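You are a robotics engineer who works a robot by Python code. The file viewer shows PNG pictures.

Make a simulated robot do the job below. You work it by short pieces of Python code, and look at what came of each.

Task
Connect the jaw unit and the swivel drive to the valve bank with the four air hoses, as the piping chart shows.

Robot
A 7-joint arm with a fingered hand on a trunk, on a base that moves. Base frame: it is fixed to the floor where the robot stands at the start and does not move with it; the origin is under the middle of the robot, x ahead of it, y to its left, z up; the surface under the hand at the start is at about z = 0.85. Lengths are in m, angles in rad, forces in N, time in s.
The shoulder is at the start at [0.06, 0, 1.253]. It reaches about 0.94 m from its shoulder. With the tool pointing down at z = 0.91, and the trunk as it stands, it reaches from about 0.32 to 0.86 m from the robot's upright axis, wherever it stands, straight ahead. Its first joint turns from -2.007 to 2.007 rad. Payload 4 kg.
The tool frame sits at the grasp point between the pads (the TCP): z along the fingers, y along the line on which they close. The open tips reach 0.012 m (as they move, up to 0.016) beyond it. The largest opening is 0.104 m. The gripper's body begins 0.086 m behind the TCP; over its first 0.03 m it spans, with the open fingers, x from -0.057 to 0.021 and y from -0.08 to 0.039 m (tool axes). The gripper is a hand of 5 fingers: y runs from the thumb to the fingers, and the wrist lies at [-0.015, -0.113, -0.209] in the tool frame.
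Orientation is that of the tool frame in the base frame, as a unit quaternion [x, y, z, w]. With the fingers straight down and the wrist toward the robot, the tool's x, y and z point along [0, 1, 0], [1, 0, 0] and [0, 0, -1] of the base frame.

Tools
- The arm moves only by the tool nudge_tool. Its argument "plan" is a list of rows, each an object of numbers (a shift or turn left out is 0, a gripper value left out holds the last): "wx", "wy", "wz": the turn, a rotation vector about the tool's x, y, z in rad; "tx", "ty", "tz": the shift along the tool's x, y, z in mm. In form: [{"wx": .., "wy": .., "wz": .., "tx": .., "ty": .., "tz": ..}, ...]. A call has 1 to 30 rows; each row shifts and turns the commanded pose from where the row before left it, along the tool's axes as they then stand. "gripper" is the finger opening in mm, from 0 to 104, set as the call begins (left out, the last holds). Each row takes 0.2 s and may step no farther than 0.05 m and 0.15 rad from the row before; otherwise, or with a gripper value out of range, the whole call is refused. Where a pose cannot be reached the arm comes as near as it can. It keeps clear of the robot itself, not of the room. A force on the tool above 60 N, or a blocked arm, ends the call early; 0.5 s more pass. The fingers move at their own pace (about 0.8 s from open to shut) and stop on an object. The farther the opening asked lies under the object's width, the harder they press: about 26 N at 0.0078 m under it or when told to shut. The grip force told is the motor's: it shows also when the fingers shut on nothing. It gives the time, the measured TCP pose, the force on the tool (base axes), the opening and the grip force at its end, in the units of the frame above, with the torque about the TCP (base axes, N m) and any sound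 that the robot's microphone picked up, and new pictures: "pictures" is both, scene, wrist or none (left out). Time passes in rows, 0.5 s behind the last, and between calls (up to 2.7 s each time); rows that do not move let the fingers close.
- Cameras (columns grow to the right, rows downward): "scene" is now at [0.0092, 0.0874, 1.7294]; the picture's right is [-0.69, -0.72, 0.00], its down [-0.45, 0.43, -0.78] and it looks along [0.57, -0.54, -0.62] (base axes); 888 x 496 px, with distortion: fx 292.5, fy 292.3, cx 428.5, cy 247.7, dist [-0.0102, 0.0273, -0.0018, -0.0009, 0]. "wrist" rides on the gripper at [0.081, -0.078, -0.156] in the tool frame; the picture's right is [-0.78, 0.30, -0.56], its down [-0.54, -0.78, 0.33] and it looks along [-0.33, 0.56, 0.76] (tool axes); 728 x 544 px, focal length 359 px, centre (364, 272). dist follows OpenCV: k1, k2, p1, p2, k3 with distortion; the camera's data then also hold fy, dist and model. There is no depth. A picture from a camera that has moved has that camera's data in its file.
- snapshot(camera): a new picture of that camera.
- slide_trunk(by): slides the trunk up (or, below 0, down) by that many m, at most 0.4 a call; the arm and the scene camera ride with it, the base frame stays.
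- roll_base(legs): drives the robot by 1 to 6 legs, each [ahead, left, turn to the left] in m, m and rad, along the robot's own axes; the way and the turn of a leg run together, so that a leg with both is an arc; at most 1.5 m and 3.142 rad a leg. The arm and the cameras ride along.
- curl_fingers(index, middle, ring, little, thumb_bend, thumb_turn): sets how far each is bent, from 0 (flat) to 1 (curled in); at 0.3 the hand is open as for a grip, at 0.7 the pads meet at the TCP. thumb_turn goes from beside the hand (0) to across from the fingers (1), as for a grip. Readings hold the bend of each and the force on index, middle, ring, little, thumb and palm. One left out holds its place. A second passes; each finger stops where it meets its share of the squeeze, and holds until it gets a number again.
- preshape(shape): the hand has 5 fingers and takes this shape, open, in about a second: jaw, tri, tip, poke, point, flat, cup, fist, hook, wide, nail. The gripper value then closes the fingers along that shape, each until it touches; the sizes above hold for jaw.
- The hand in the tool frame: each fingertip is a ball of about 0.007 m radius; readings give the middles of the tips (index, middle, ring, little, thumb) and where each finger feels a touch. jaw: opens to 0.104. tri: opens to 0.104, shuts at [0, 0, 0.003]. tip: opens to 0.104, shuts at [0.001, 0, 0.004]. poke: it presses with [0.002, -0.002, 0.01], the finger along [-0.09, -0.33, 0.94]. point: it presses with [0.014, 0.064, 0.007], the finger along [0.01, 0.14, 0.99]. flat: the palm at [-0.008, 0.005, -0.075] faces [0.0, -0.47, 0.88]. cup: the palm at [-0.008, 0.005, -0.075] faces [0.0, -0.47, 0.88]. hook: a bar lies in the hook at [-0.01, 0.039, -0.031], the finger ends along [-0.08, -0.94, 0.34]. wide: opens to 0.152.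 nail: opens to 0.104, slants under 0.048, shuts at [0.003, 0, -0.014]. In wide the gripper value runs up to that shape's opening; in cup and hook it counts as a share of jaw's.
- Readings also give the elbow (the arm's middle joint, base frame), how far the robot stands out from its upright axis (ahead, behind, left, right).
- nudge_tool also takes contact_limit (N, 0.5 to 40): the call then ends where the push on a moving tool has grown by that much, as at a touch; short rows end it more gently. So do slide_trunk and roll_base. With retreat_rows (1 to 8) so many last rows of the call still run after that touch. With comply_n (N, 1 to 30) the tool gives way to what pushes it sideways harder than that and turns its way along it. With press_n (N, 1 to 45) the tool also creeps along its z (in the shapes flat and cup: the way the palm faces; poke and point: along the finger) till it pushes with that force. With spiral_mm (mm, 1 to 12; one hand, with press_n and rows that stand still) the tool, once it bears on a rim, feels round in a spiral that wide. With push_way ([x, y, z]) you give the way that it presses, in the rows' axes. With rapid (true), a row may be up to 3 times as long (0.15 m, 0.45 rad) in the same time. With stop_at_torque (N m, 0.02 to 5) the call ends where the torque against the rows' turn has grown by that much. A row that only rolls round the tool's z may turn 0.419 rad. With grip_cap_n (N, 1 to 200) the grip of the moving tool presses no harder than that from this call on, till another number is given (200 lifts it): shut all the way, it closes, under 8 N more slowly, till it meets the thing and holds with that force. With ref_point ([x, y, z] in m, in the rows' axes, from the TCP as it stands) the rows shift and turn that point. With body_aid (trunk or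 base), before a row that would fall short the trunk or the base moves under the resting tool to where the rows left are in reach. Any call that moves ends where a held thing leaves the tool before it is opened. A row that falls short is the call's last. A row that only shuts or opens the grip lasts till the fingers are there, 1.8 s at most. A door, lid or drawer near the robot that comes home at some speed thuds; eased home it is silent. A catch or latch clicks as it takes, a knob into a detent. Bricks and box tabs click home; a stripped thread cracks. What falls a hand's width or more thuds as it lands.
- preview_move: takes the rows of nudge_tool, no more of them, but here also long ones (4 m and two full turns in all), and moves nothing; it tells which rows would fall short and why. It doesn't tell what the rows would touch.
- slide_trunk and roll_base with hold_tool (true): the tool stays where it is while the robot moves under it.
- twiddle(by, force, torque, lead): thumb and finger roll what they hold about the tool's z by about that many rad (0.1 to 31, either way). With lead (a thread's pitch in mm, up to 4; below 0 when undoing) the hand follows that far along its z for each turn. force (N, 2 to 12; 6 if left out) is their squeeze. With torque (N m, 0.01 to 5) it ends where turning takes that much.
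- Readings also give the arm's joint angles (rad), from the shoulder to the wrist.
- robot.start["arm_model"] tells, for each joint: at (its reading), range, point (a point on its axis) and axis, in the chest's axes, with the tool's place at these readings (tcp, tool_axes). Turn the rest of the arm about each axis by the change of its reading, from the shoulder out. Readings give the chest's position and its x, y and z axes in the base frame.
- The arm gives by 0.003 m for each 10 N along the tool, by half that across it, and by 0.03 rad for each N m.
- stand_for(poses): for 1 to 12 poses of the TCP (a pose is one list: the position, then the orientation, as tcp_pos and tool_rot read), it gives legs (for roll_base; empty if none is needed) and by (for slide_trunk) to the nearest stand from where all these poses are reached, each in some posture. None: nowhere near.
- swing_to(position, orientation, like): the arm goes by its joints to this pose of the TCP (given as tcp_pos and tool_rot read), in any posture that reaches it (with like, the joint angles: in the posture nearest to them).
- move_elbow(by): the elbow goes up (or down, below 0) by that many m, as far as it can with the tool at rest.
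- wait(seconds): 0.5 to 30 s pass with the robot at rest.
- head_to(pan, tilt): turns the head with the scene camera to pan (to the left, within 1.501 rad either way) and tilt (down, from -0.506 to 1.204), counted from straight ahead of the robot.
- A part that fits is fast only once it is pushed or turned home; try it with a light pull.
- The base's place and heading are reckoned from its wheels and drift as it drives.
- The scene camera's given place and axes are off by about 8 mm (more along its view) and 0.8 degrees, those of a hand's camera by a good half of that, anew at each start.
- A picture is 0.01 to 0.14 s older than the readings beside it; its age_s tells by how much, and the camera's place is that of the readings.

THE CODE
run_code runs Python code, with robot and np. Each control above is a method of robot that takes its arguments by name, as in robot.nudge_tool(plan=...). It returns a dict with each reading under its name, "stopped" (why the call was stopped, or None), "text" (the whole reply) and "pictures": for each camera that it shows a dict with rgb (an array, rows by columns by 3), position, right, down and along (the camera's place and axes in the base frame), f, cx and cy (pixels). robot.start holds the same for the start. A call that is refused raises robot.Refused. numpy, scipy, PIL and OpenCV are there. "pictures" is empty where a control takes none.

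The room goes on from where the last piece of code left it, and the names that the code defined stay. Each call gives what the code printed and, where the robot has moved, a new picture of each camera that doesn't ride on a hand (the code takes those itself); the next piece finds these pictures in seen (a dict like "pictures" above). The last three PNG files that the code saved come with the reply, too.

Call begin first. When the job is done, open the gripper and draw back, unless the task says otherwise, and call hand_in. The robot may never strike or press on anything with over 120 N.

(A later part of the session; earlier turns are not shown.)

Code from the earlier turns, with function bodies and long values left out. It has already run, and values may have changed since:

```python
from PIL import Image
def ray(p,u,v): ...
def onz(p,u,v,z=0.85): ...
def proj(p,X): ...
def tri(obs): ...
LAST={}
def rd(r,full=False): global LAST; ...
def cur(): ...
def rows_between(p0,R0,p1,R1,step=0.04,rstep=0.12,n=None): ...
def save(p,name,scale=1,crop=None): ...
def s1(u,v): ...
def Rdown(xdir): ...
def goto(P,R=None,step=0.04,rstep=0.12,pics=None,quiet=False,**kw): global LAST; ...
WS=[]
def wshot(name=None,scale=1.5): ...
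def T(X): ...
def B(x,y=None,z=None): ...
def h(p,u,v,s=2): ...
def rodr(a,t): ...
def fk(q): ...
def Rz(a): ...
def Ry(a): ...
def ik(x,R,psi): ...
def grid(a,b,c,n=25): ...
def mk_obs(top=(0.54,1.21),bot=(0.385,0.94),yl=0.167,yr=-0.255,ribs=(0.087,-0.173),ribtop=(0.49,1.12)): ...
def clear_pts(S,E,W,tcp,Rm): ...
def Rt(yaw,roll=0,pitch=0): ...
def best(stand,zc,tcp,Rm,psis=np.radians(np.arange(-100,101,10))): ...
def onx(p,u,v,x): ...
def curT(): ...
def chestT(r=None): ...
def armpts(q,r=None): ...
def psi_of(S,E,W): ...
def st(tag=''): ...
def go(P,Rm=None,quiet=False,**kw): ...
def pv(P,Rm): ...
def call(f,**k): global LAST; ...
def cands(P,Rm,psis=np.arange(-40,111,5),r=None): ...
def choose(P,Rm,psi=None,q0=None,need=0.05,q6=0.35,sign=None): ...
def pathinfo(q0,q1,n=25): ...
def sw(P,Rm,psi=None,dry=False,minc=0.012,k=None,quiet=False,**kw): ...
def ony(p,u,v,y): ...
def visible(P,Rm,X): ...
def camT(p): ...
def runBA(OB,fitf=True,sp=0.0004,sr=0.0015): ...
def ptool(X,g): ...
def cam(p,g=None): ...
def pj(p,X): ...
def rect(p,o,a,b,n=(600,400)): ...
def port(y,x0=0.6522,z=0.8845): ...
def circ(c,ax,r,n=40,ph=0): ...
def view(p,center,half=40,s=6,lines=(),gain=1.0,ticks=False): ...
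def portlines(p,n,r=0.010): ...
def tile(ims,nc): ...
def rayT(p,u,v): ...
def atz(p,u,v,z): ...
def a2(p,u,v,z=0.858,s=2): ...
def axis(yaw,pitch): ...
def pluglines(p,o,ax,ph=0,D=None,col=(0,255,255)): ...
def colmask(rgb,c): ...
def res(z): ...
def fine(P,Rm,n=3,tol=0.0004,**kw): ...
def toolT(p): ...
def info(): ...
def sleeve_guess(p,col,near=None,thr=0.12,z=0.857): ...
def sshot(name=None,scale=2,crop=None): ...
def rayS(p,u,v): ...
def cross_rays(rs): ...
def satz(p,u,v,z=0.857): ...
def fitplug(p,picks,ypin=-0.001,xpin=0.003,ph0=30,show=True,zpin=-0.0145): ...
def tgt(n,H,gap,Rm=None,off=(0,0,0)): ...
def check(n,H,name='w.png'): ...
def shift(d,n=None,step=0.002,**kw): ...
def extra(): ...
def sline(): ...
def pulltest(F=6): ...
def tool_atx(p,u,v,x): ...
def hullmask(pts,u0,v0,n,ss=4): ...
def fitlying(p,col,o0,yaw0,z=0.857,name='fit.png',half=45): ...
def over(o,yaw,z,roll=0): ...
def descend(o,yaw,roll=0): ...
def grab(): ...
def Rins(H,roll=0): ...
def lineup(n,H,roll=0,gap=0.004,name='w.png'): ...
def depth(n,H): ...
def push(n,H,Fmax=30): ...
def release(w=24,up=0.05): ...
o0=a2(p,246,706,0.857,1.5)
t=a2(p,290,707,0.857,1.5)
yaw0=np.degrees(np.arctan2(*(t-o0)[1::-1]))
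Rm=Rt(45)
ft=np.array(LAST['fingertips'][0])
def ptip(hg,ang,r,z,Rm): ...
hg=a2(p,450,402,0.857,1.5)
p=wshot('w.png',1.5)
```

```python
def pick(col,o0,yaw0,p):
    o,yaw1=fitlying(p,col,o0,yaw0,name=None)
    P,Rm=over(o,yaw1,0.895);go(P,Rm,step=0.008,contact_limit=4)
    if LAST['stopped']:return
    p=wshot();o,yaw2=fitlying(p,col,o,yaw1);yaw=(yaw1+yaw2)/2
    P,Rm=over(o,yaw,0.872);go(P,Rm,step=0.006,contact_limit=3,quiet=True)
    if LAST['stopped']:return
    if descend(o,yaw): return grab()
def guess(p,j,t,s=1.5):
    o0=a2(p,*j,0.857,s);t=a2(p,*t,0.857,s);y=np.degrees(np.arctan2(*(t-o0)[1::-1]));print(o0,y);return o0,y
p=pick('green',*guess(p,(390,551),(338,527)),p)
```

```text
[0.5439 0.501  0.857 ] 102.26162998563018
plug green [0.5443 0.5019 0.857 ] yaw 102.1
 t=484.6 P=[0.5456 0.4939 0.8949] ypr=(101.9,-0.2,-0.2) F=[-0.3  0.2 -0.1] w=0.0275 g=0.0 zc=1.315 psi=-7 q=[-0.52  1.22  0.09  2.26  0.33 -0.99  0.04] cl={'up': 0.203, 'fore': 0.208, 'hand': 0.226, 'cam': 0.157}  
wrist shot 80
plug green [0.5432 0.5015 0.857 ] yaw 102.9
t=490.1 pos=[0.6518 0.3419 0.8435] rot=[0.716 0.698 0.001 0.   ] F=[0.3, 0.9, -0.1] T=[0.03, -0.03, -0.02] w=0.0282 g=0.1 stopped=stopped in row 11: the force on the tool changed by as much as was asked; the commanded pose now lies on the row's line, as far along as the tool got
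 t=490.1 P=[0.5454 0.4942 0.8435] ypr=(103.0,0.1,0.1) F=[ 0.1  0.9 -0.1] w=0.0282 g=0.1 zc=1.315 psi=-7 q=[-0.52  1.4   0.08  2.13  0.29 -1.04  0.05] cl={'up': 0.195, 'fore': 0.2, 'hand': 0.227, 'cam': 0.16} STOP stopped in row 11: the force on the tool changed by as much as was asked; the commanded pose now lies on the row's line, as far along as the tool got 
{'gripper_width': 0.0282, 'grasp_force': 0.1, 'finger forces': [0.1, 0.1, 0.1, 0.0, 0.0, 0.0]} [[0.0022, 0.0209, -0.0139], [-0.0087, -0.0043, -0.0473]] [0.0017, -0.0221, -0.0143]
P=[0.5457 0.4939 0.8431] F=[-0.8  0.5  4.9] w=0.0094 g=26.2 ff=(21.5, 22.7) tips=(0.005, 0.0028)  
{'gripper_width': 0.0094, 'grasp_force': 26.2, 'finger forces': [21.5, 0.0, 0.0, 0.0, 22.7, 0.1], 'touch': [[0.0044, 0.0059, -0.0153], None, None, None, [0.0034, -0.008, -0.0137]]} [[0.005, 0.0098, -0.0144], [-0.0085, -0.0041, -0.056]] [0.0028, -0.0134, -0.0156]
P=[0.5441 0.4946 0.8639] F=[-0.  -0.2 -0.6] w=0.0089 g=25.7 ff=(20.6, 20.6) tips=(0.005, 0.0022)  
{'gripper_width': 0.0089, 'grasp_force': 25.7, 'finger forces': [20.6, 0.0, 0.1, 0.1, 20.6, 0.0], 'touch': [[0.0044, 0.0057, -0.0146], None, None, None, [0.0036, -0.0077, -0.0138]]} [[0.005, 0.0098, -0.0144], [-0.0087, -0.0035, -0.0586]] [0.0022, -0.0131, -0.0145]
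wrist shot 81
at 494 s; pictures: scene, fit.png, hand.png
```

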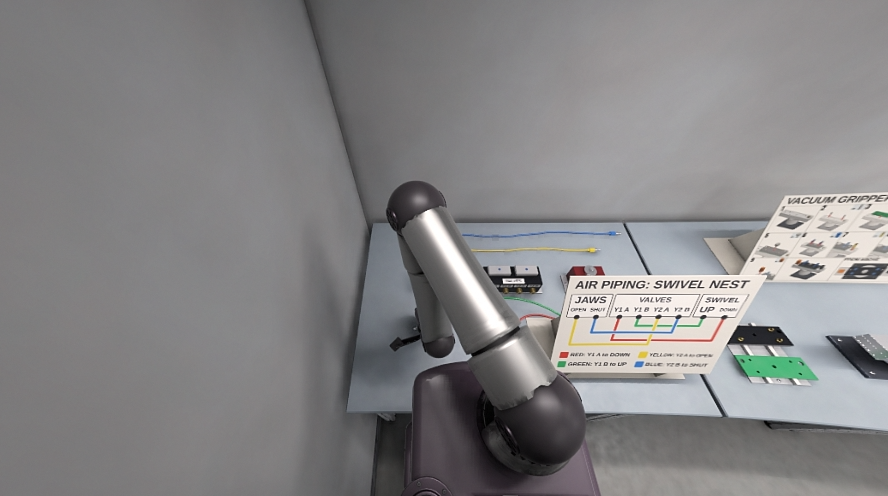

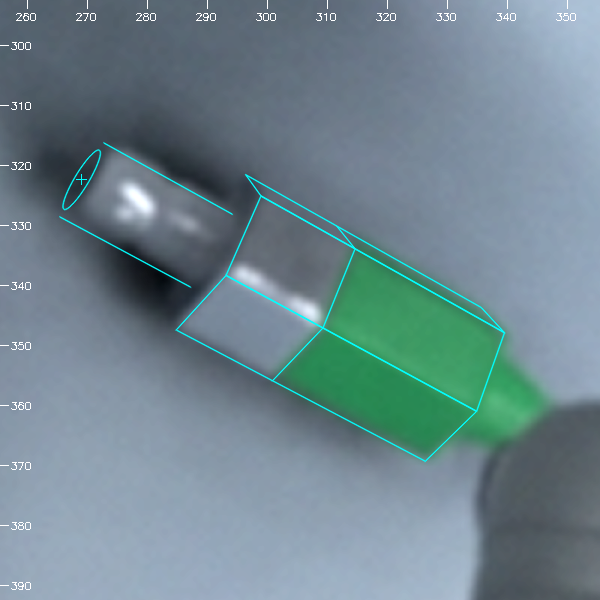

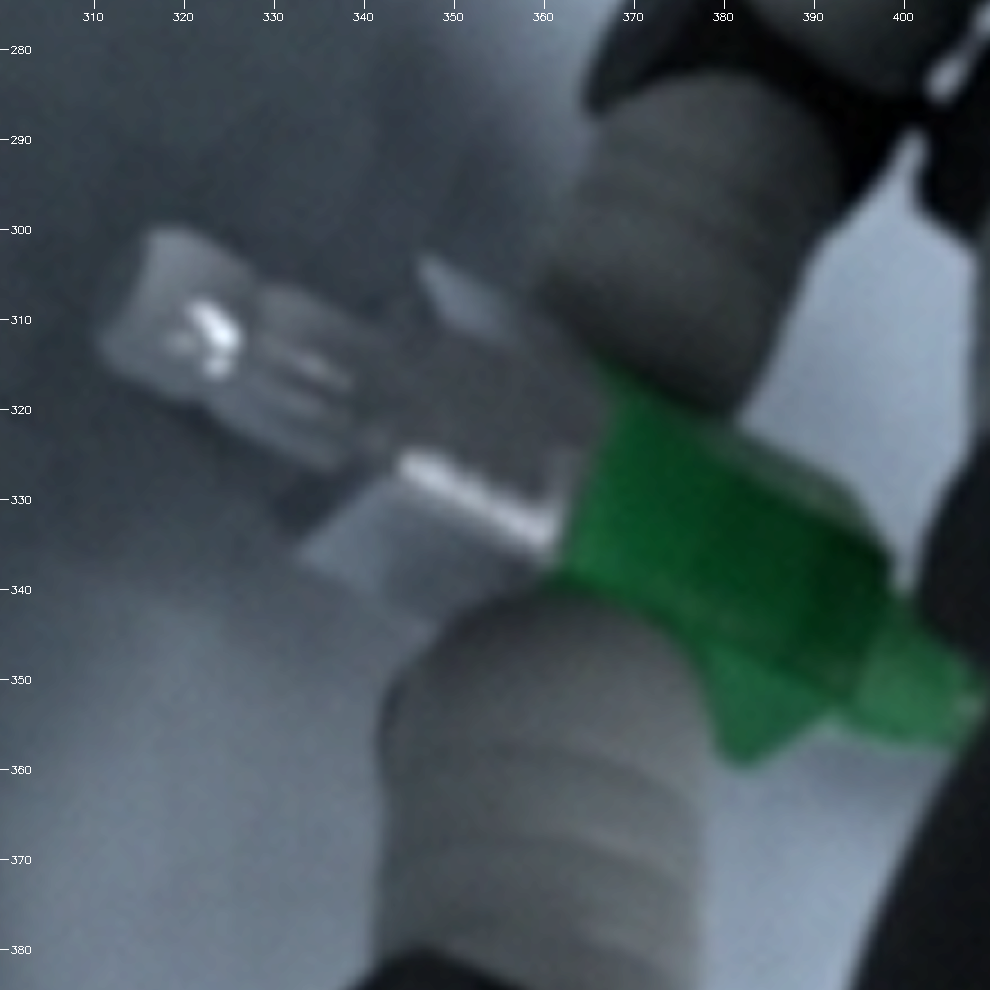

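```python
go((0.53,0.50,0.89),Rt(90),step=0.012)
sw((0.47,0.505,0.885),Rt(45),psi=-15,sign=-1);info()
wshot('w2.png',1.2)
sw((0.57,0.49,0.92),Rt(40),psi=-10,sign=-1)
sw((0.65,0.42,0.955),Rt(15),psi=-5,sign=-1)
sw((0.69,0.32,0.965),Rt(0),psi=0,sign=-1)
sw((0.68,0.22,0.965),Rt(0),psi=5,sign=-1)
wshot('w3.png',1.2)
sw((0.62,0.20,0.93),Rt(0,-8),psi=5,sign=-1);info()
p=wshot('w.png',1.2)
```

```text
t=495.3 P=[0.5316 0.4999 0.8899] ypr=(90.1,0.1,-0.1) F=[-0.5  0.9  0. ] w=0.0089 g=26.1 zc=1.315 psi=-14 q=[-0.57  1.25  0.18  2.24  0.6  -1.03  0.08] cl={'up': 0.188, 'fore': 0.193, 'hand': 0.215, 'cam': 0.134}  
plan psi -15 [-0.9   1.23  0.22  2.1   1.56 -0.83  0.29] {'up': 0.108, 'fore': 0.113, 'hand': 0.125, 'cam': 0.098} zmin 0.885 dev [0.013 0.007 0.001]
 t=497.1 P=[0.4697 0.5053 0.8845] ypr=(45.0,0.1,0.3) F=[-0.3  0.2 -0.7] w=0.0084 g=26.1 zc=1.317 psi=-16 q=[-0.88  1.24  0.23  2.09  1.54 -0.85  0.29] cl={'up': 0.109, 'fore': 0.114, 'hand': 0.123, 'cam': 0.097}  
{'gripper_width': 0.0084, 'grasp_force': 26.1, 'finger forces': [21.3, 0.0, 0.1, 0.1, 21.2, 0.0], 'touch': [[0.004, 0.0065, -0.0156], None, None, None, [0.0043, -0.0079, -0.0149]]} [[0.005, 0.0098, -0.0144], [-0.0087, -0.0035, -0.0586]] [0.0031, -0.0117, -0.0167]
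wrist shot 82
plan psi -10 [-0.66  1.1   0.17  2.01  1.63 -0.8  -0.04] {'up': 0.109, 'fore': 0.114, 'hand': 0.122, 'cam': 0.095} zmin 0.885 dev [0.001 0.005 0.002]
 t=498.4 P=[0.5694 0.49   0.9194] ypr=(40.2,0.0,0.0) F=[ 1.2 -0.9  0.1] w=0.0083 g=25.5 zc=1.317 psi=-10 q=[-0.66  1.1   0.17  2.01  1.64 -0.8  -0.04] cl={'up': 0.173, 'fore': 0.131, 'hand': 0.131, 'cam': 0.113}  
plan psi -5 [-0.44  1.02  0.1   1.85  2.05 -0.82 -0.35] {'up': 0.173, 'fore': 0.131, 'hand': 0.131, 'cam': 0.111} zmin 0.920 dev [0.004 0.001 0.001]
 t=499.6 P=[0.6517 0.4193 0.9541] ypr=(15.0,0.0,-0.1) F=[ 0.3 -0.5 -0.7] w=0.0083 g=25.8 zc=1.315 psi=-7 q=[-0.41  1.01  0.14  1.85  2.02 -0.85 -0.33] cl={'up': 0.248, 'fore': 0.174, 'hand': 0.174, 'cam': 0.2}  
plan psi 0 [-0.26  1.01  0.    1.76  2.2  -0.81 -0.5 ] {'up': 0.248, 'fore': 0.174, 'hand': 0.174, 'cam': 0.198} zmin 0.956 dev [0.002 0.001 0.001]
 t=500.7 P=[0.6907 0.3197 0.9656] ypr=(-0.1,-0.4,-0.2) F=[-0.9 -0.  -0.4] w=0.0083 g=26.2 zc=1.316 psi=-3 q=[-0.21  1.01  0.06  1.76  2.16 -0.84 -0.48] cl={'up': 0.273, 'fore': 0.242, 'hand': 0.199, 'cam': 0.197}  
plan psi 5 [-0.1   0.99 -0.1   1.84  2.06 -0.65 -0.54] {'up': 0.265, 'fore': 0.16, 'hand': 0.131, 'cam': 0.199} zmin 0.965 dev [0.004 0.001 0.001]
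 t=501.8 P=[0.6797 0.22   0.9655] ypr=(0.0,0.2,-0.0) F=[-0.2  0.5 -0.8] w=0.0083 g=26.4 zc=1.316 psi=6 q=[-0.12  0.99 -0.12  1.84  2.07 -0.63 -0.54] cl={'up': 0.267, 'fore': 0.16, 'hand': 0.131, 'cam': 0.21}  
wrist shot 83
plan psi 5 [ 0.04  1.02 -0.09  2.    1.74 -0.43 -0.29] {'up': 0.25, 'fore': 0.091, 'hand': 0.079, 'cam': 0.174} zmin 0.930 dev [0.003 0.005 0.   ]
 t=503.0 P=[0.6204 0.1989 0.9293] ypr=(-0.0,0.2,-7.9) F=[-0.1 -0.5 -0.6] w=0.0083 g=26.1 zc=1.316 psi=4 q=[ 0.06  1.01 -0.07  2.    1.72 -0.45 -0.27] cl={'up': 0.248, 'fore': 0.091, 'hand': 0.078, 'cam': 0.174}  
{'gripper_width': 0.0083, 'grasp_force': 26.1, 'finger forces': [21.5, 0.0, 0.0, 0.0, 21.5, 0.0], 'touch': [[0.0037, 0.0067, -0.0164], None, None, None, [0.0041, -0.0079, -0.0149]]} [[0.005, 0.0098, -0.0144], [-0.0087, -0.0035, -0.0586]] [0.004, -0.0124, -0.0163]
wrist shot 84
at 503 s; pictures: scene, w2.png, w3.png, w.png
```

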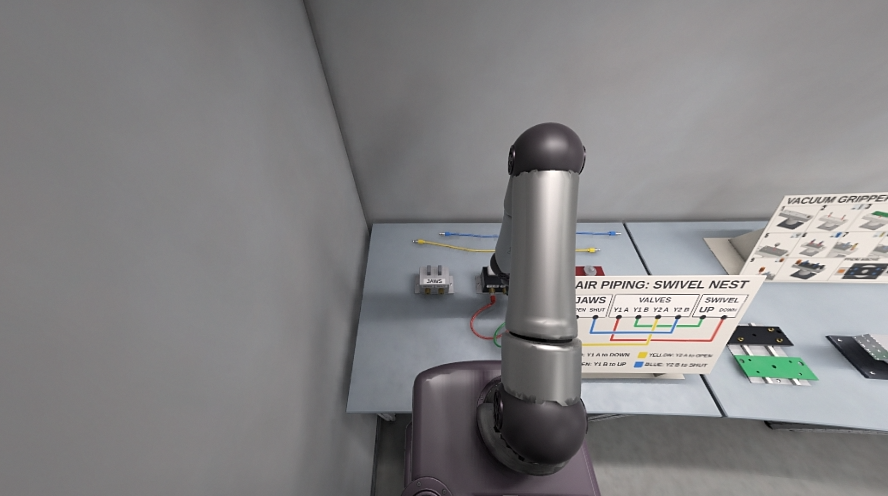

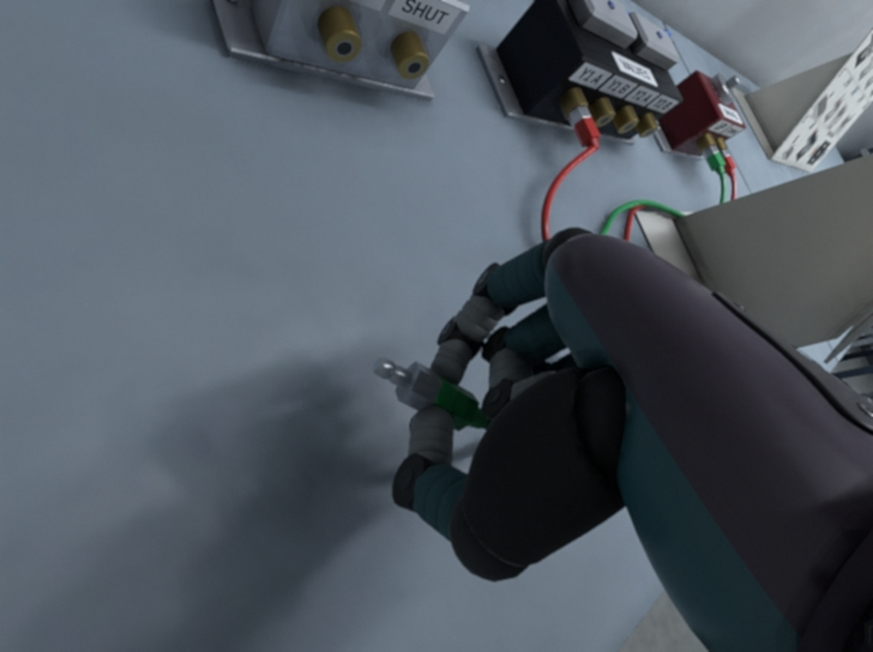

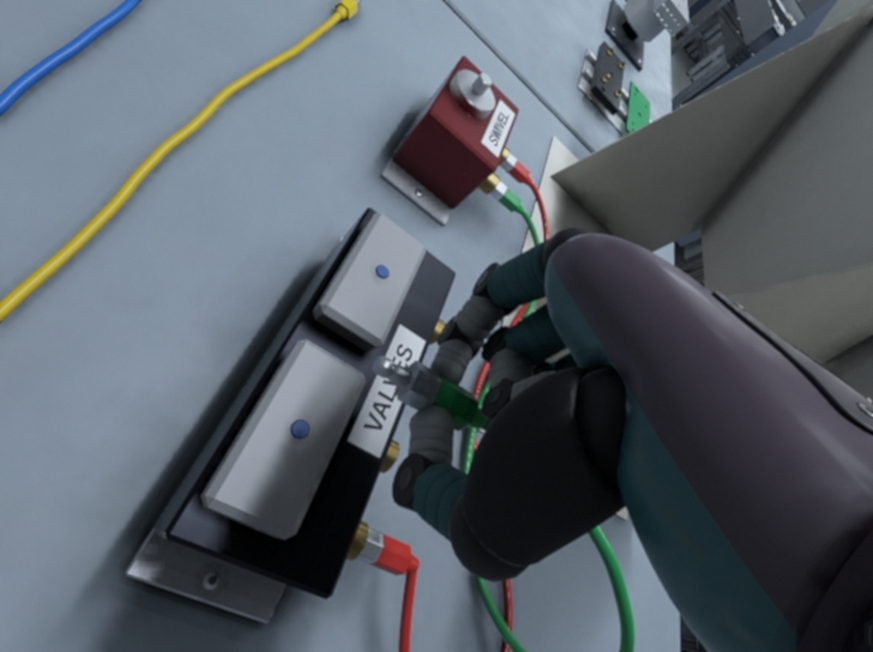

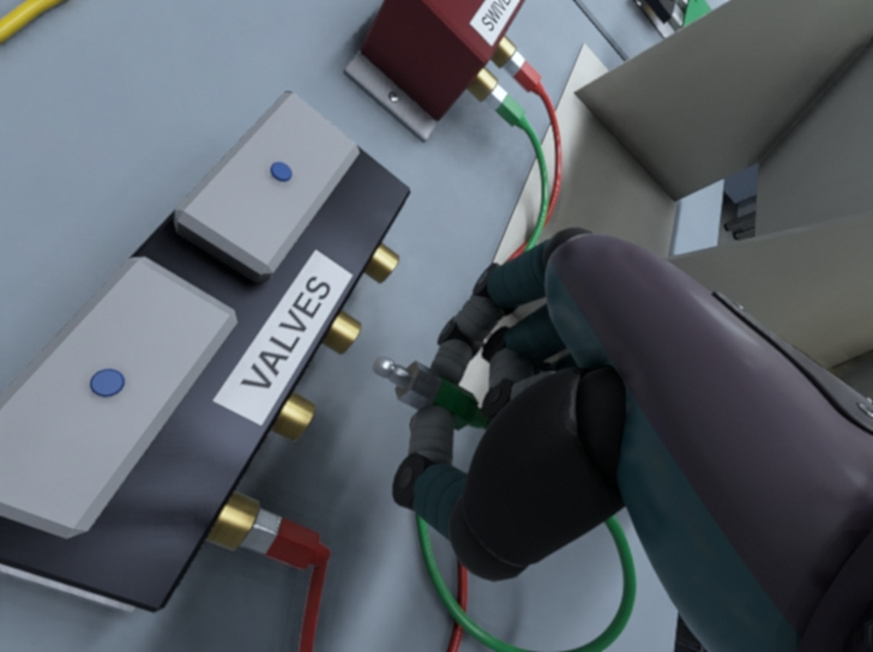

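```python
sw((0.607,0.21,0.90),Rt(0,-15),psi=-5,sign=-1);info()
p=wshot('w.png',1.2);Image.fromarray(view(p,(355,330),55,9,[],1.5,True)).save('hand.png')
```

```text
plan psi -5 [ 0.27  1.08  0.09  1.99  1.51 -0.45 -0.19] {'up': 0.22, 'fore': 0.063, 'hand': 0.077, 'cam': 0.171} zmin 0.900 dev [0.001 0.001 0.001]
 t=504.2 P=[0.6064 0.2099 0.8997] ypr=(0.2,-0.2,-15.0) F=[-0.4 -0.2  0.1] w=0.0083 g=25.9 zc=1.315 psi=-4 q=[ 0.26  1.08  0.08  2.    1.52 -0.44 -0.19] cl={'up': 0.22, 'fore': 0.063, 'hand': 0.078, 'cam': 0.171}  
{'gripper_width': 0.0083, 'grasp_force': 25.9, 'finger forces': [21.5, 0.0, 0.0, 0.1, 21.4, 0.0], 'touch': [[0.0037, 0.0072, -0.0157], None, None, None, [0.0038, -0.008, -0.0153]]} [[0.005, 0.0098, -0.0144], [-0.0087, -0.0035, -0.0586]] [0.004, -0.0124, -0.0163]
wrist shot 85
at 504 s; pictures: scene, w.png, hand.png
```

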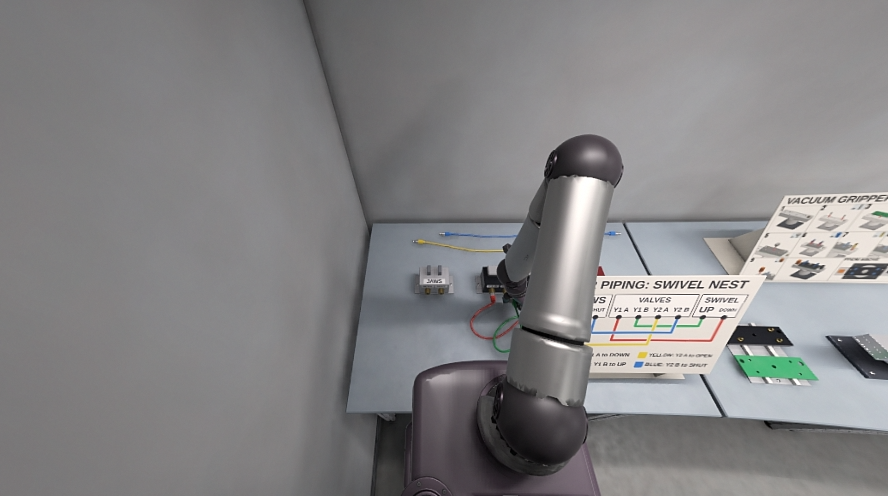

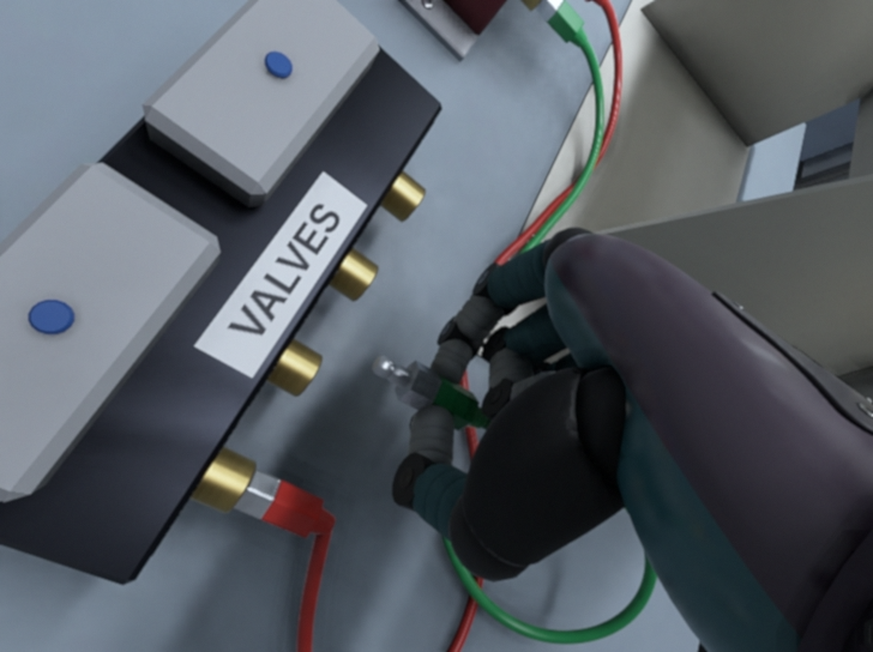

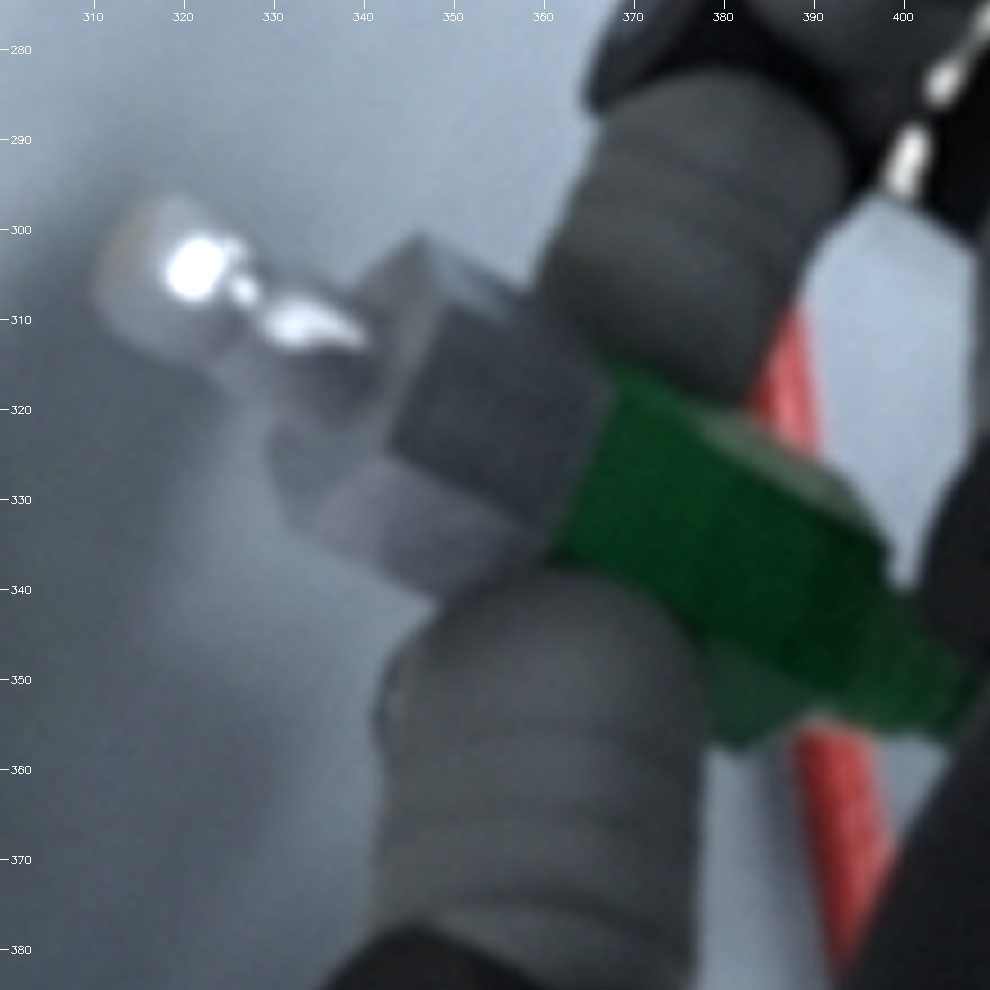

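```python
H=fitplug(WS[-1],dict(ball=(319,305.5),n0=(346.5,300.3),n1=(349,308),n2=(342,325),n3=(331.5,333),n4=(329,324),j1=(368,318),j2=(360.5,335.5),r0=(394,328),r1=(398.5,335.5),r3=(382,358.5)),ypin=-0.0006,ph0=3)
p=lineup('Y1B',H,-15);info();save(p,'w2.png',1.2)
```

```text
o [ 0.0083 -0.0008 -0.013 ] yaw(+y) -2.3 pitch(+z) 2.0 roll 1 ball [ 0.0287 -0.0016 -0.0123] res [-0.1 -0.1 -0.  -0.3  0.2 -0.5 -0.9 -0.2 -0.5  0.2  0.4  0.7  0.6  0.6
  0.7 -0.1  0.2 -1.1  0.4  0.  -1.1  0.9  0.2  0.6 -0.8  0.3] sd [0.0003 0.0003 0.0006 0.6498 0.9953 1.3327]
target [0.6161 0.2224 0.8715]
 t=506.0 P=[0.6172 0.2223 0.872 ] ypr=(-3.1,1.3,-15.1) F=[-0.6 -0.6 -0.3] w=0.0083 g=25.9 zc=1.315 psi=-5 q=[ 0.23  1.17  0.09  1.93  1.48 -0.46 -0.07] cl={'up': 0.203, 'fore': 0.075, 'hand': 0.094, 'cam': 0.192}  
wrist shot 86
err [ 1.  -0.9  0.6]
wrist shot 87
err [ 0.8  1.  -1.3]
wrist shot 88
err [ 0.9 -0.8 -0.1]
wrist shot 89
ball - port (mm) [-7.4  0.1  0.4]
{'gripper_width': 0.008, 'grasp_force': 26.4, 'finger forces': [21.1, 0.0, 0.1, 0.1, 20.8, 0.1], 'touch': [[0.0047, 0.007, -0.0154], None, None, None, [0.0036, -0.0073, -0.015]]} [[0.005, 0.0098, -0.0144], [-0.0087, -0.0035, -0.0586]] [0.004, -0.0124, -0.0163]
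at 508 s; pictures: scene, fit.png, w.png, w2.png
```

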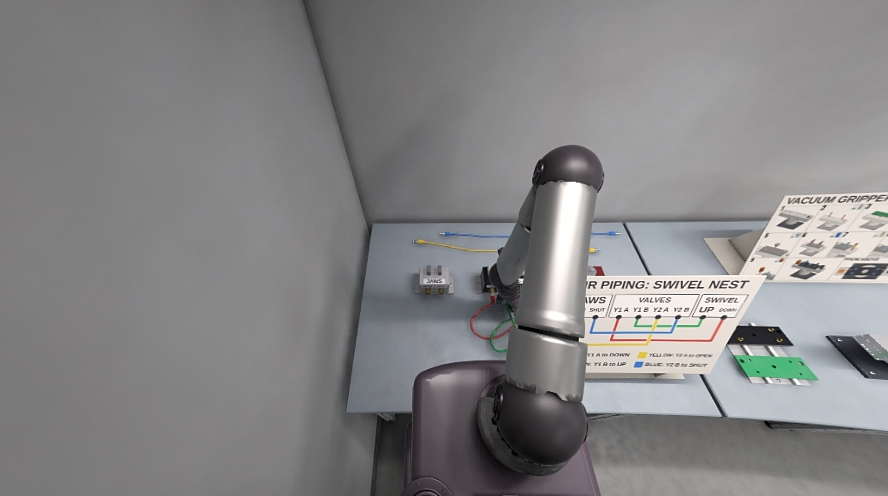

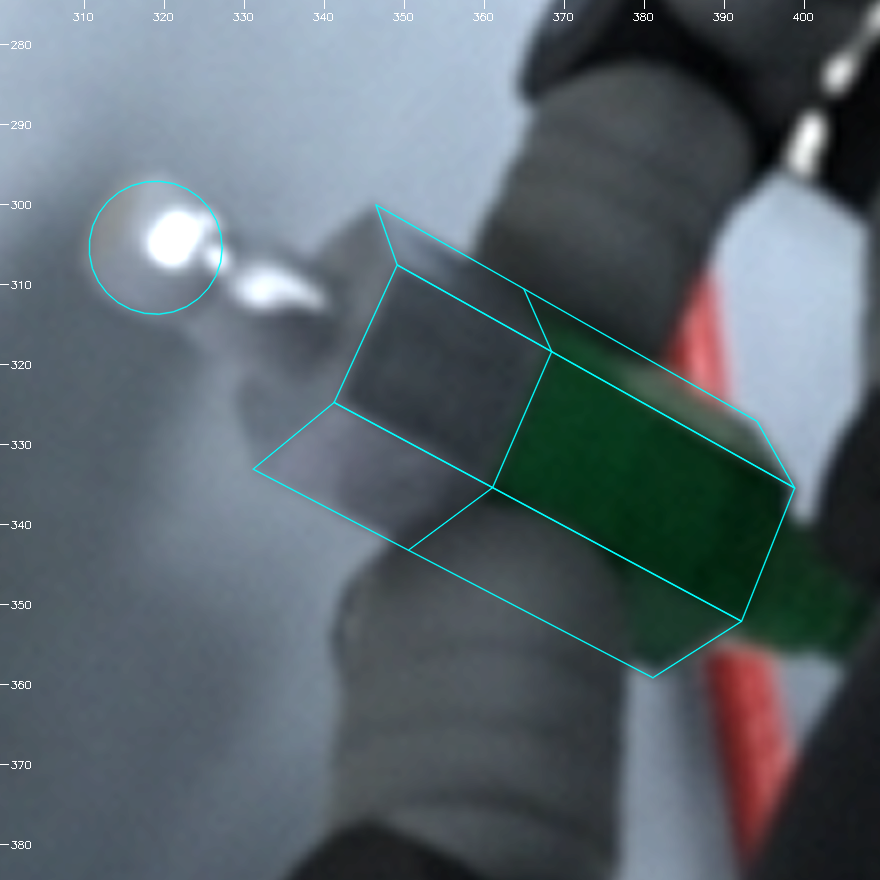

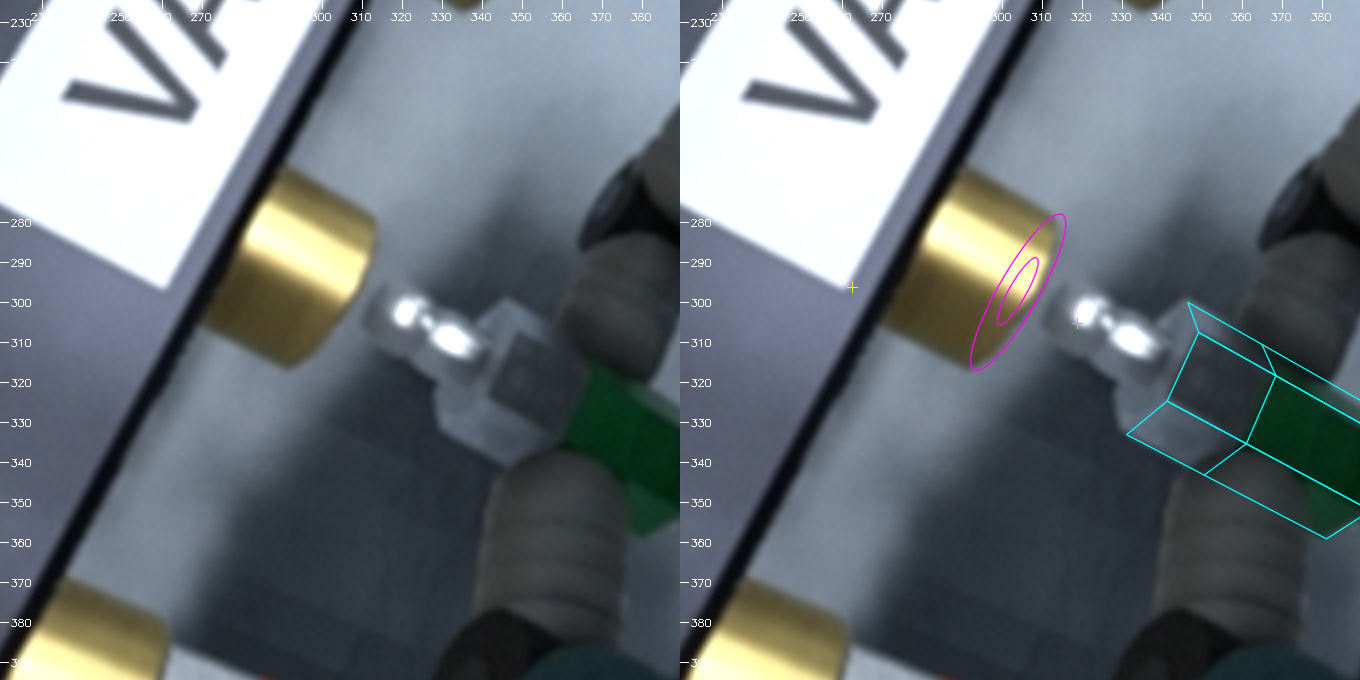

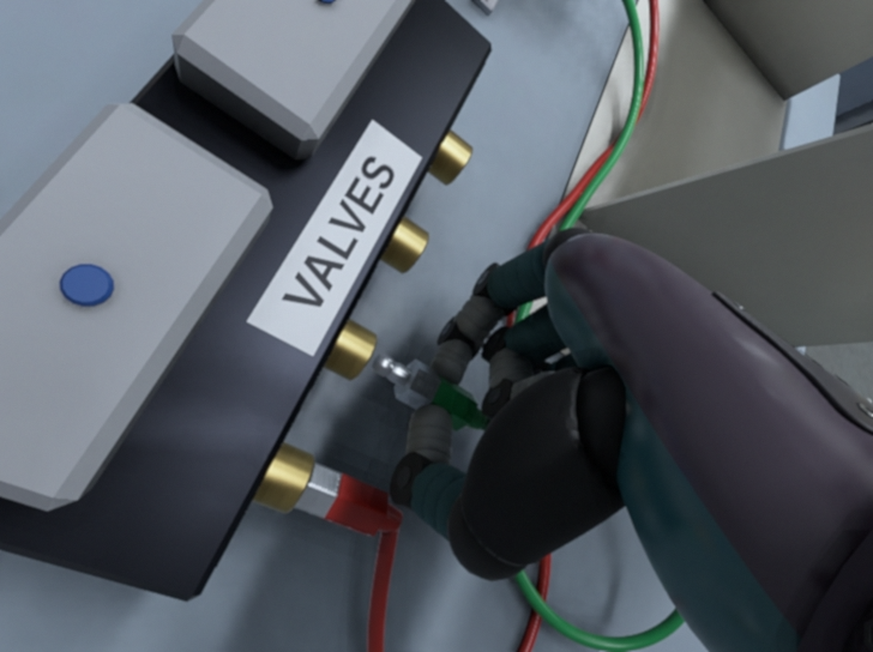

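```python
ok=push('Y1B',H);print(ok)
if ok: p=pulltest()
else: p=wshot()
Image.fromarray(view(p,(340,340),95,5,[],1.6,True)).save('w.png')
```

```text
d=-6.3 P=[0.6178 0.2216 0.8718] F=[-0.2  0.  -0.6] w=0.008 g=26.4 ff=(21.1, 20.8) tips=(0.005, 0.004)  
d=-5.1 P=[0.619  0.2225 0.8723] F=[ 0.5  0.8 -0.5] w=0.008 g=25.9 ff=(21.1, 20.8) tips=(0.005, 0.004)  
d=-2.7 P=[0.6214 0.2233 0.8723] F=[-2.   0.6 -0.2] w=0.0083 g=25.8 ff=(21.3, 20.7) tips=(0.005, 0.004)  
d=-1.0 P=[0.6231 0.222  0.8725] F=[-2.8  0.  -1.6] w=0.0083 g=26.0 ff=(20.9, 20.4) tips=(0.005, 0.004)  
d=-0.6 P=[0.6234 0.2234 0.8724] F=[-5.  -0.5 -1.1] w=0.0083 g=25.7 ff=(21.0, 20.2) tips=(0.005, 0.004)  
d=0.4 P=[0.6245 0.2228 0.8713] F=[-6.7 -0.1 -1. ] w=0.0083 g=26.2 ff=(21.3, 20.4) tips=(0.005, 0.004)  
d=2.7 P=[0.6268 0.2222 0.8726] F=[-6.6 -0.6 -0.7] w=0.0083 g=26.3 ff=(21.5, 20.3) tips=(0.0043, 0.004)  
d=4.4 P=[0.6285 0.223  0.8722] F=[-7.9  0.1 -0.2] w=0.0083 g=26.0 ff=(21.4, 20.3) tips=(0.0043, 0.0028)  
d=5.4 P=[0.6295 0.222  0.8722] F=[-10.4   0.7  -1.1] w=0.0082 g=25.4 ff=(21.3, 19.9) tips=(0.0043, 0.0028)  
d=5.4 P=[0.6295 0.2218 0.872 ] F=[-13.1  -0.4  -0.8] w=0.0082 g=25.6 ff=(21.2, 20.5) tips=(0.0043, 0.0015)  
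d=6.2 P=[0.6303 0.2224 0.8709] F=[-15.1  -0.2  -0.1] w=0.0082 g=26.8 ff=(21.5, 19.9) tips=(0.0043, 0.0015)  
d=6.4 P=[0.6305 0.2221 0.8709] F=[-16.2   0.7  -1.2] w=0.0081 g=26.0 ff=(21.0, 20.2) tips=(0.0043, 0.0015)  
d=7.6 P=[0.6317 0.2221 0.8726] F=[-18.6  -0.5  -2.8] w=0.008 g=26.3 ff=(20.6, 18.8) tips=(0.0045, 0.0015)  
d=8.7 P=[0.6328 0.2221 0.8713] F=[-16.1  -0.7  -1.4] w=0.008 g=25.5 ff=(21.5, 20.5) tips=(0.003, -0.0001)  
d=10.8 P=[0.635  0.2223 0.8723] F=[-14.7  -2.4  -1.7] w=0.008 g=26.1 ff=(21.7, 20.2) tips=(0.003, -0.0001)  
d=12.2 P=[0.6364 0.2228 0.871 ] F=[-15.   -0.9  -1.7] w=0.008 g=26.3 ff=(21.3, 20.6) tips=(0.0033, -0.0001) {'heard': 'snap'} 
True
P=[0.6358 0.223  0.871 ] F=[-8.2 -0.7 -1.8] w=0.008 g=26.1 ff=(22.3, 20.4) tips=(0.0033, -0.0001)  
P=[0.6354 0.2236 0.8724] F=[-6.  -1.6 -3.4] w=0.008 g=25.8 ff=(23.2, 19.8) tips=(0.0033, 0.0007)  
P=[0.6351 0.2235 0.8724] F=[-3.2 -0.8 -1.4] w=0.008 g=26.1 ff=(22.6, 20.7) tips=(0.0033, 0.0007)  
P=[0.635  0.2226 0.8714] F=[ 2.7 -0.8 -2.6] w=0.008 g=25.7 ff=(23.0, 20.7) tips=(0.0035, 0.002)  
P=[0.6349 0.2227 0.8715] F=[ 3.9 -0.3 -2.1] w=0.008 g=26.2 ff=(22.9, 20.8) tips=(0.0035, 0.002)  
P=[0.633  0.2237 0.8716] F=[ 6.6 -0.8 -1.9] w=0.008 g=25.8 ff=(22.8, 20.8) tips=(0.0037, 0.0033)  
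wrist shot 90
P=[0.6345 0.2236 0.8723] F=[-2.3 -0.1 -1.5] w=0.008 g=26.3 ff=(22.2, 21.2) tips=(0.0037, 0.0021)
at 523 s; pictures: scene, w.png
```

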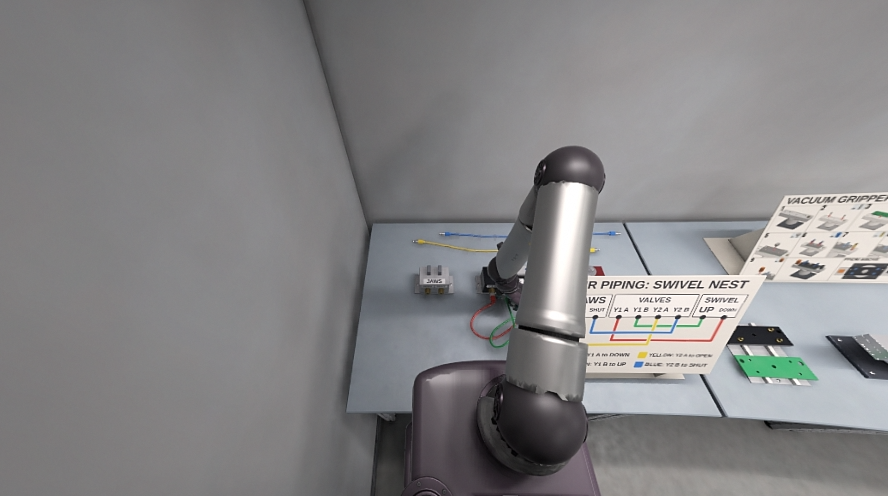

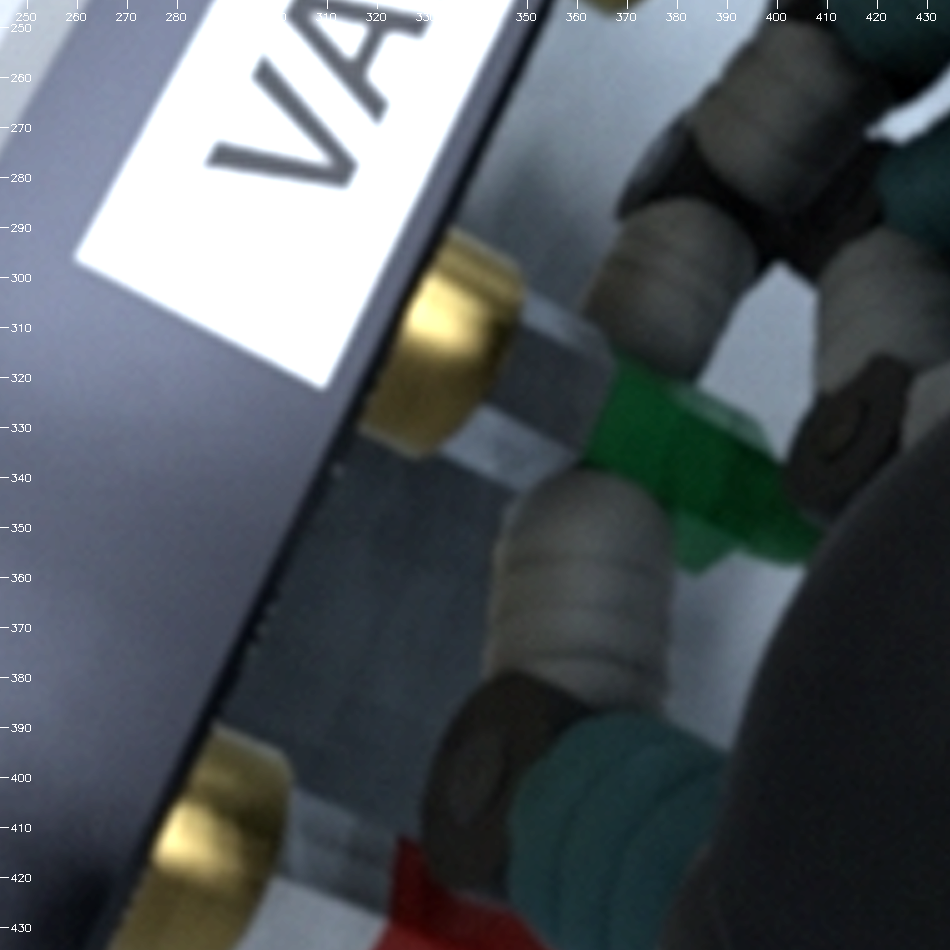

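```python
release(21,0.08);wshot('w2.png',1.2)
sw((0.70,0.33,1.01),Rt(40),psi=0,sign=-1)
call('nudge_tool',plan=[{}]*3,gripper=28)
sw((0.86,0.48,0.95),Rt(80),psi=-5,sign=-1)
p=wshot('w.png',1.5)
```

```text
P=[0.6347 0.2236 0.8725] F=[-0.2  0.3  0. ] w=0.0222 g=0.1 ff=(0.1, 0.1) tips=(0.0027, 0.003)  
P=[0.6358 0.2172 0.8909] F=[ 0.5  1.  -0.2] w=0.0222 g=0.1 ff=(0.0, 0.0) tips=(0.0027, 0.003)  
 t=528.6 P=[0.6352 0.2165 0.9694] ypr=(-3.2,1.6,-15.0) F=[-0.1 -0.8 -0.2] w=0.0222 g=0.0 zc=1.315 psi=-10 q=[ 0.34  0.89  0.22  2.02  1.82 -0.56 -0.46] cl={'up': 0.255, 'fore': 0.086, 'hand': 0.075, 'cam': 0.162}  
wrist shot 91
plan psi 0 [-0.23  0.82  0.    2.02  1.52 -0.56 -0.51] {'up': 0.255, 'fore': 0.086, 'hand': 0.076, 'cam': 0.162} zmin 0.970 dev [0.002 0.008 0.003]
 t=530.3 P=[0.7007 0.3306 1.0098] ypr=(39.8,-0.2,0.1) F=[0.3 0.9 0.1] w=0.0222 g=0.0 zc=1.316 psi=-0 q=[-0.22  0.82  0.01  2.02  1.52 -0.58 -0.51] cl={'up': 0.289, 'fore': 0.213, 'hand': 0.185, 'cam': 0.257}  
plan psi -5 [-0.26  1.16  0.09  1.43  1.42 -0.35 -1.08] {'up': 0.261, 'fore': 0.209, 'hand': 0.109, 'cam': 0.142} zmin 0.950 dev [0.007 0.001 0.003]
 t=533.6 P=[0.8596 0.4795 0.9498] ypr=(79.8,-0.3,-0.0) F=[0.3 0.6 1.1] w=0.0277 g=0.1 zc=1.316 psi=-5 q=[-0.26  1.15  0.09  1.44  1.42 -0.35 -1.07] cl={'up': 0.262, 'fore': 0.21, 'hand': 0.11, 'cam': 0.141}  
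wrist shot 92
at 534 s; pictures: scene, w2.png, w.png
```

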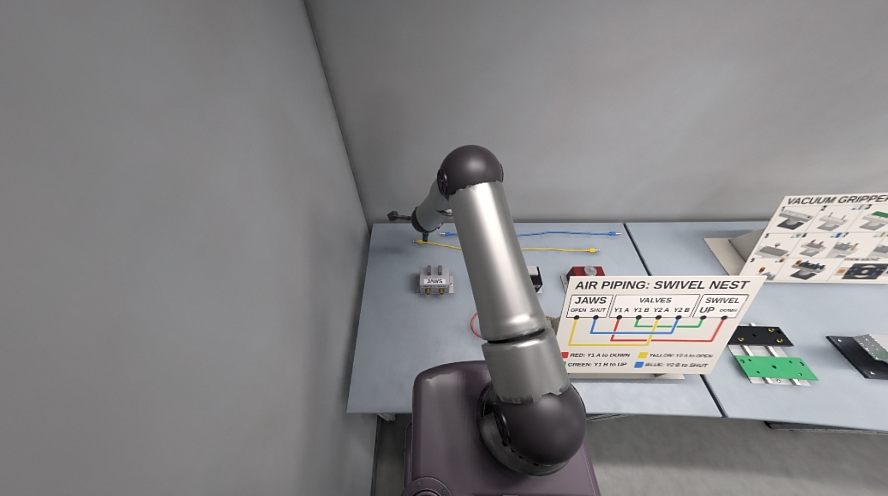

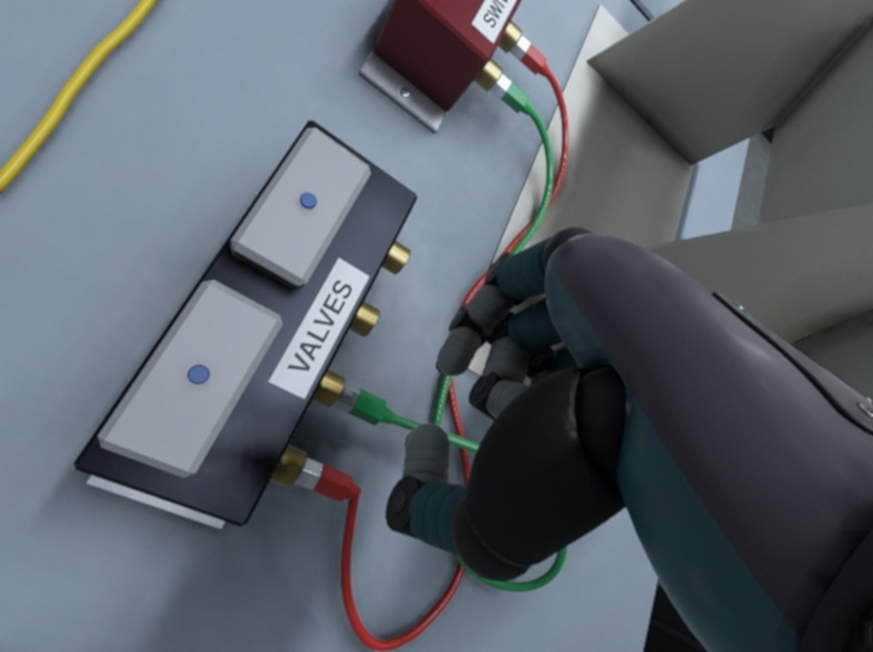

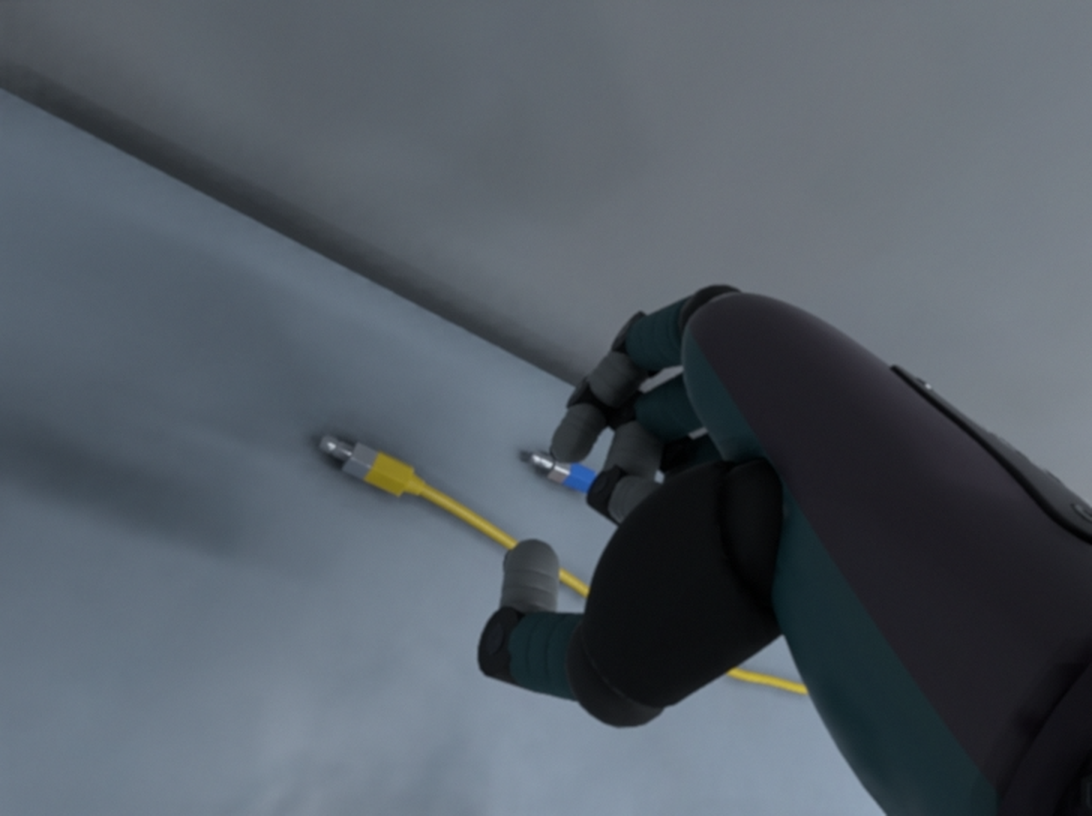

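```python
p=pick('yellow',*guess(p,(372,468),(323,443)),p)
```

```text
[0.8877 0.5138 0.857 ] 82.47054546224626
plug yellow [0.889  0.5149 0.857 ] yaw 83.8
 t=536.8 P=[0.8889 0.5078 0.8961] ypr=(83.9,0.2,0.1) F=[-0.3 -0.8 -0.7] w=0.0277 g=0.0 zc=1.316 psi=-6 q=[-0.28  1.34  0.1   1.2   1.48 -0.32 -1.2 ] cl={'up': 0.243, 'fore': 0.182, 'hand': 0.077, 'cam': 0.119}  
wrist shot 93
plug yellow [0.8881 0.5155 0.857 ] yaw 86.0
t=542.4 pos=[0.9894 0.2692 0.8438] rot=[0.817 0.577 0.    0.   ] F=[-0.3, 0.8, 1.7] T=[-0.02, -0.03, -0.02] w=0.0277 g=0.0 stopped=stopped in row 12: the force on the tool changed by as much as was asked; the commanded pose now lies on the row's line, as far along as the tool got
 t=542.4 P=[0.8905 0.5084 0.8438] ypr=(85.0,0.0,0.0) F=[-0.5  0.7  1.7] w=0.0277 g=0.0 zc=1.316 psi=-5 q=[-0.29  1.48  0.09  1.09  1.39 -0.3  -1.13] cl={'up': 0.23, 'fore': 0.181, 'hand': 0.074, 'cam': 0.119} STOP stopped in row 12: the force on the tool changed by as much as was asked; the commanded pose now lies on the row's line, as far along as the tool got 
{'gripper_width': 0.0277, 'grasp_force': 0.0, 'finger forces': [1.4, 0.0, 0.2, 0.0, 0.1, 0.1], 'touch': [[0.0061, 0.0168, -0.0063], None, None, None, None]} [[0.0014, 0.0203, -0.0147], [-0.0088, -0.0041, -0.0469]] [0.0019, -0.0221, -0.0158]
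P=[0.889  0.5091 0.8422] F=[-0.9 -0.6  3.6] w=0.0091 g=26.0 ff=(24.4, 23.9) tips=(0.0038, 0.0035)  
{'gripper_width': 0.0091, 'grasp_force': 26.0, 'finger forces': [24.4, 0.1, 0.1, 0.0, 23.9, 0.0], 'touch': [[0.003, 0.0058, -0.0138], None, None, None, [0.003, -0.0096, -0.0139]]} [[0.0038, 0.0093, -0.0147], [-0.0089, -0.0036, -0.0554]] [0.0035, -0.0126, -0.0156]
P=[0.889  0.5087 0.8656] F=[ 0.3 -0.7 -0.2] w=0.0083 g=25.9 ff=(21.3, 21.3) tips=(0.0042, 0.0026)  
{'gripper_width': 0.0083, 'grasp_force': 25.9, 'finger forces': [21.3, 0.0, 0.1, 0.0, 21.3, 0.0], 'touch': [[0.0026, 0.0059, -0.014], None, None, None, [0.002, -0.01, -0.0146]]} [[0.0042, 0.0099, -0.0133], [-0.0084, -0.0026, -0.0578]] [0.0026, -0.0133, -0.0151]
wrist shot 94
at 547 s; pictures: scene, fit.png, hand.png
```

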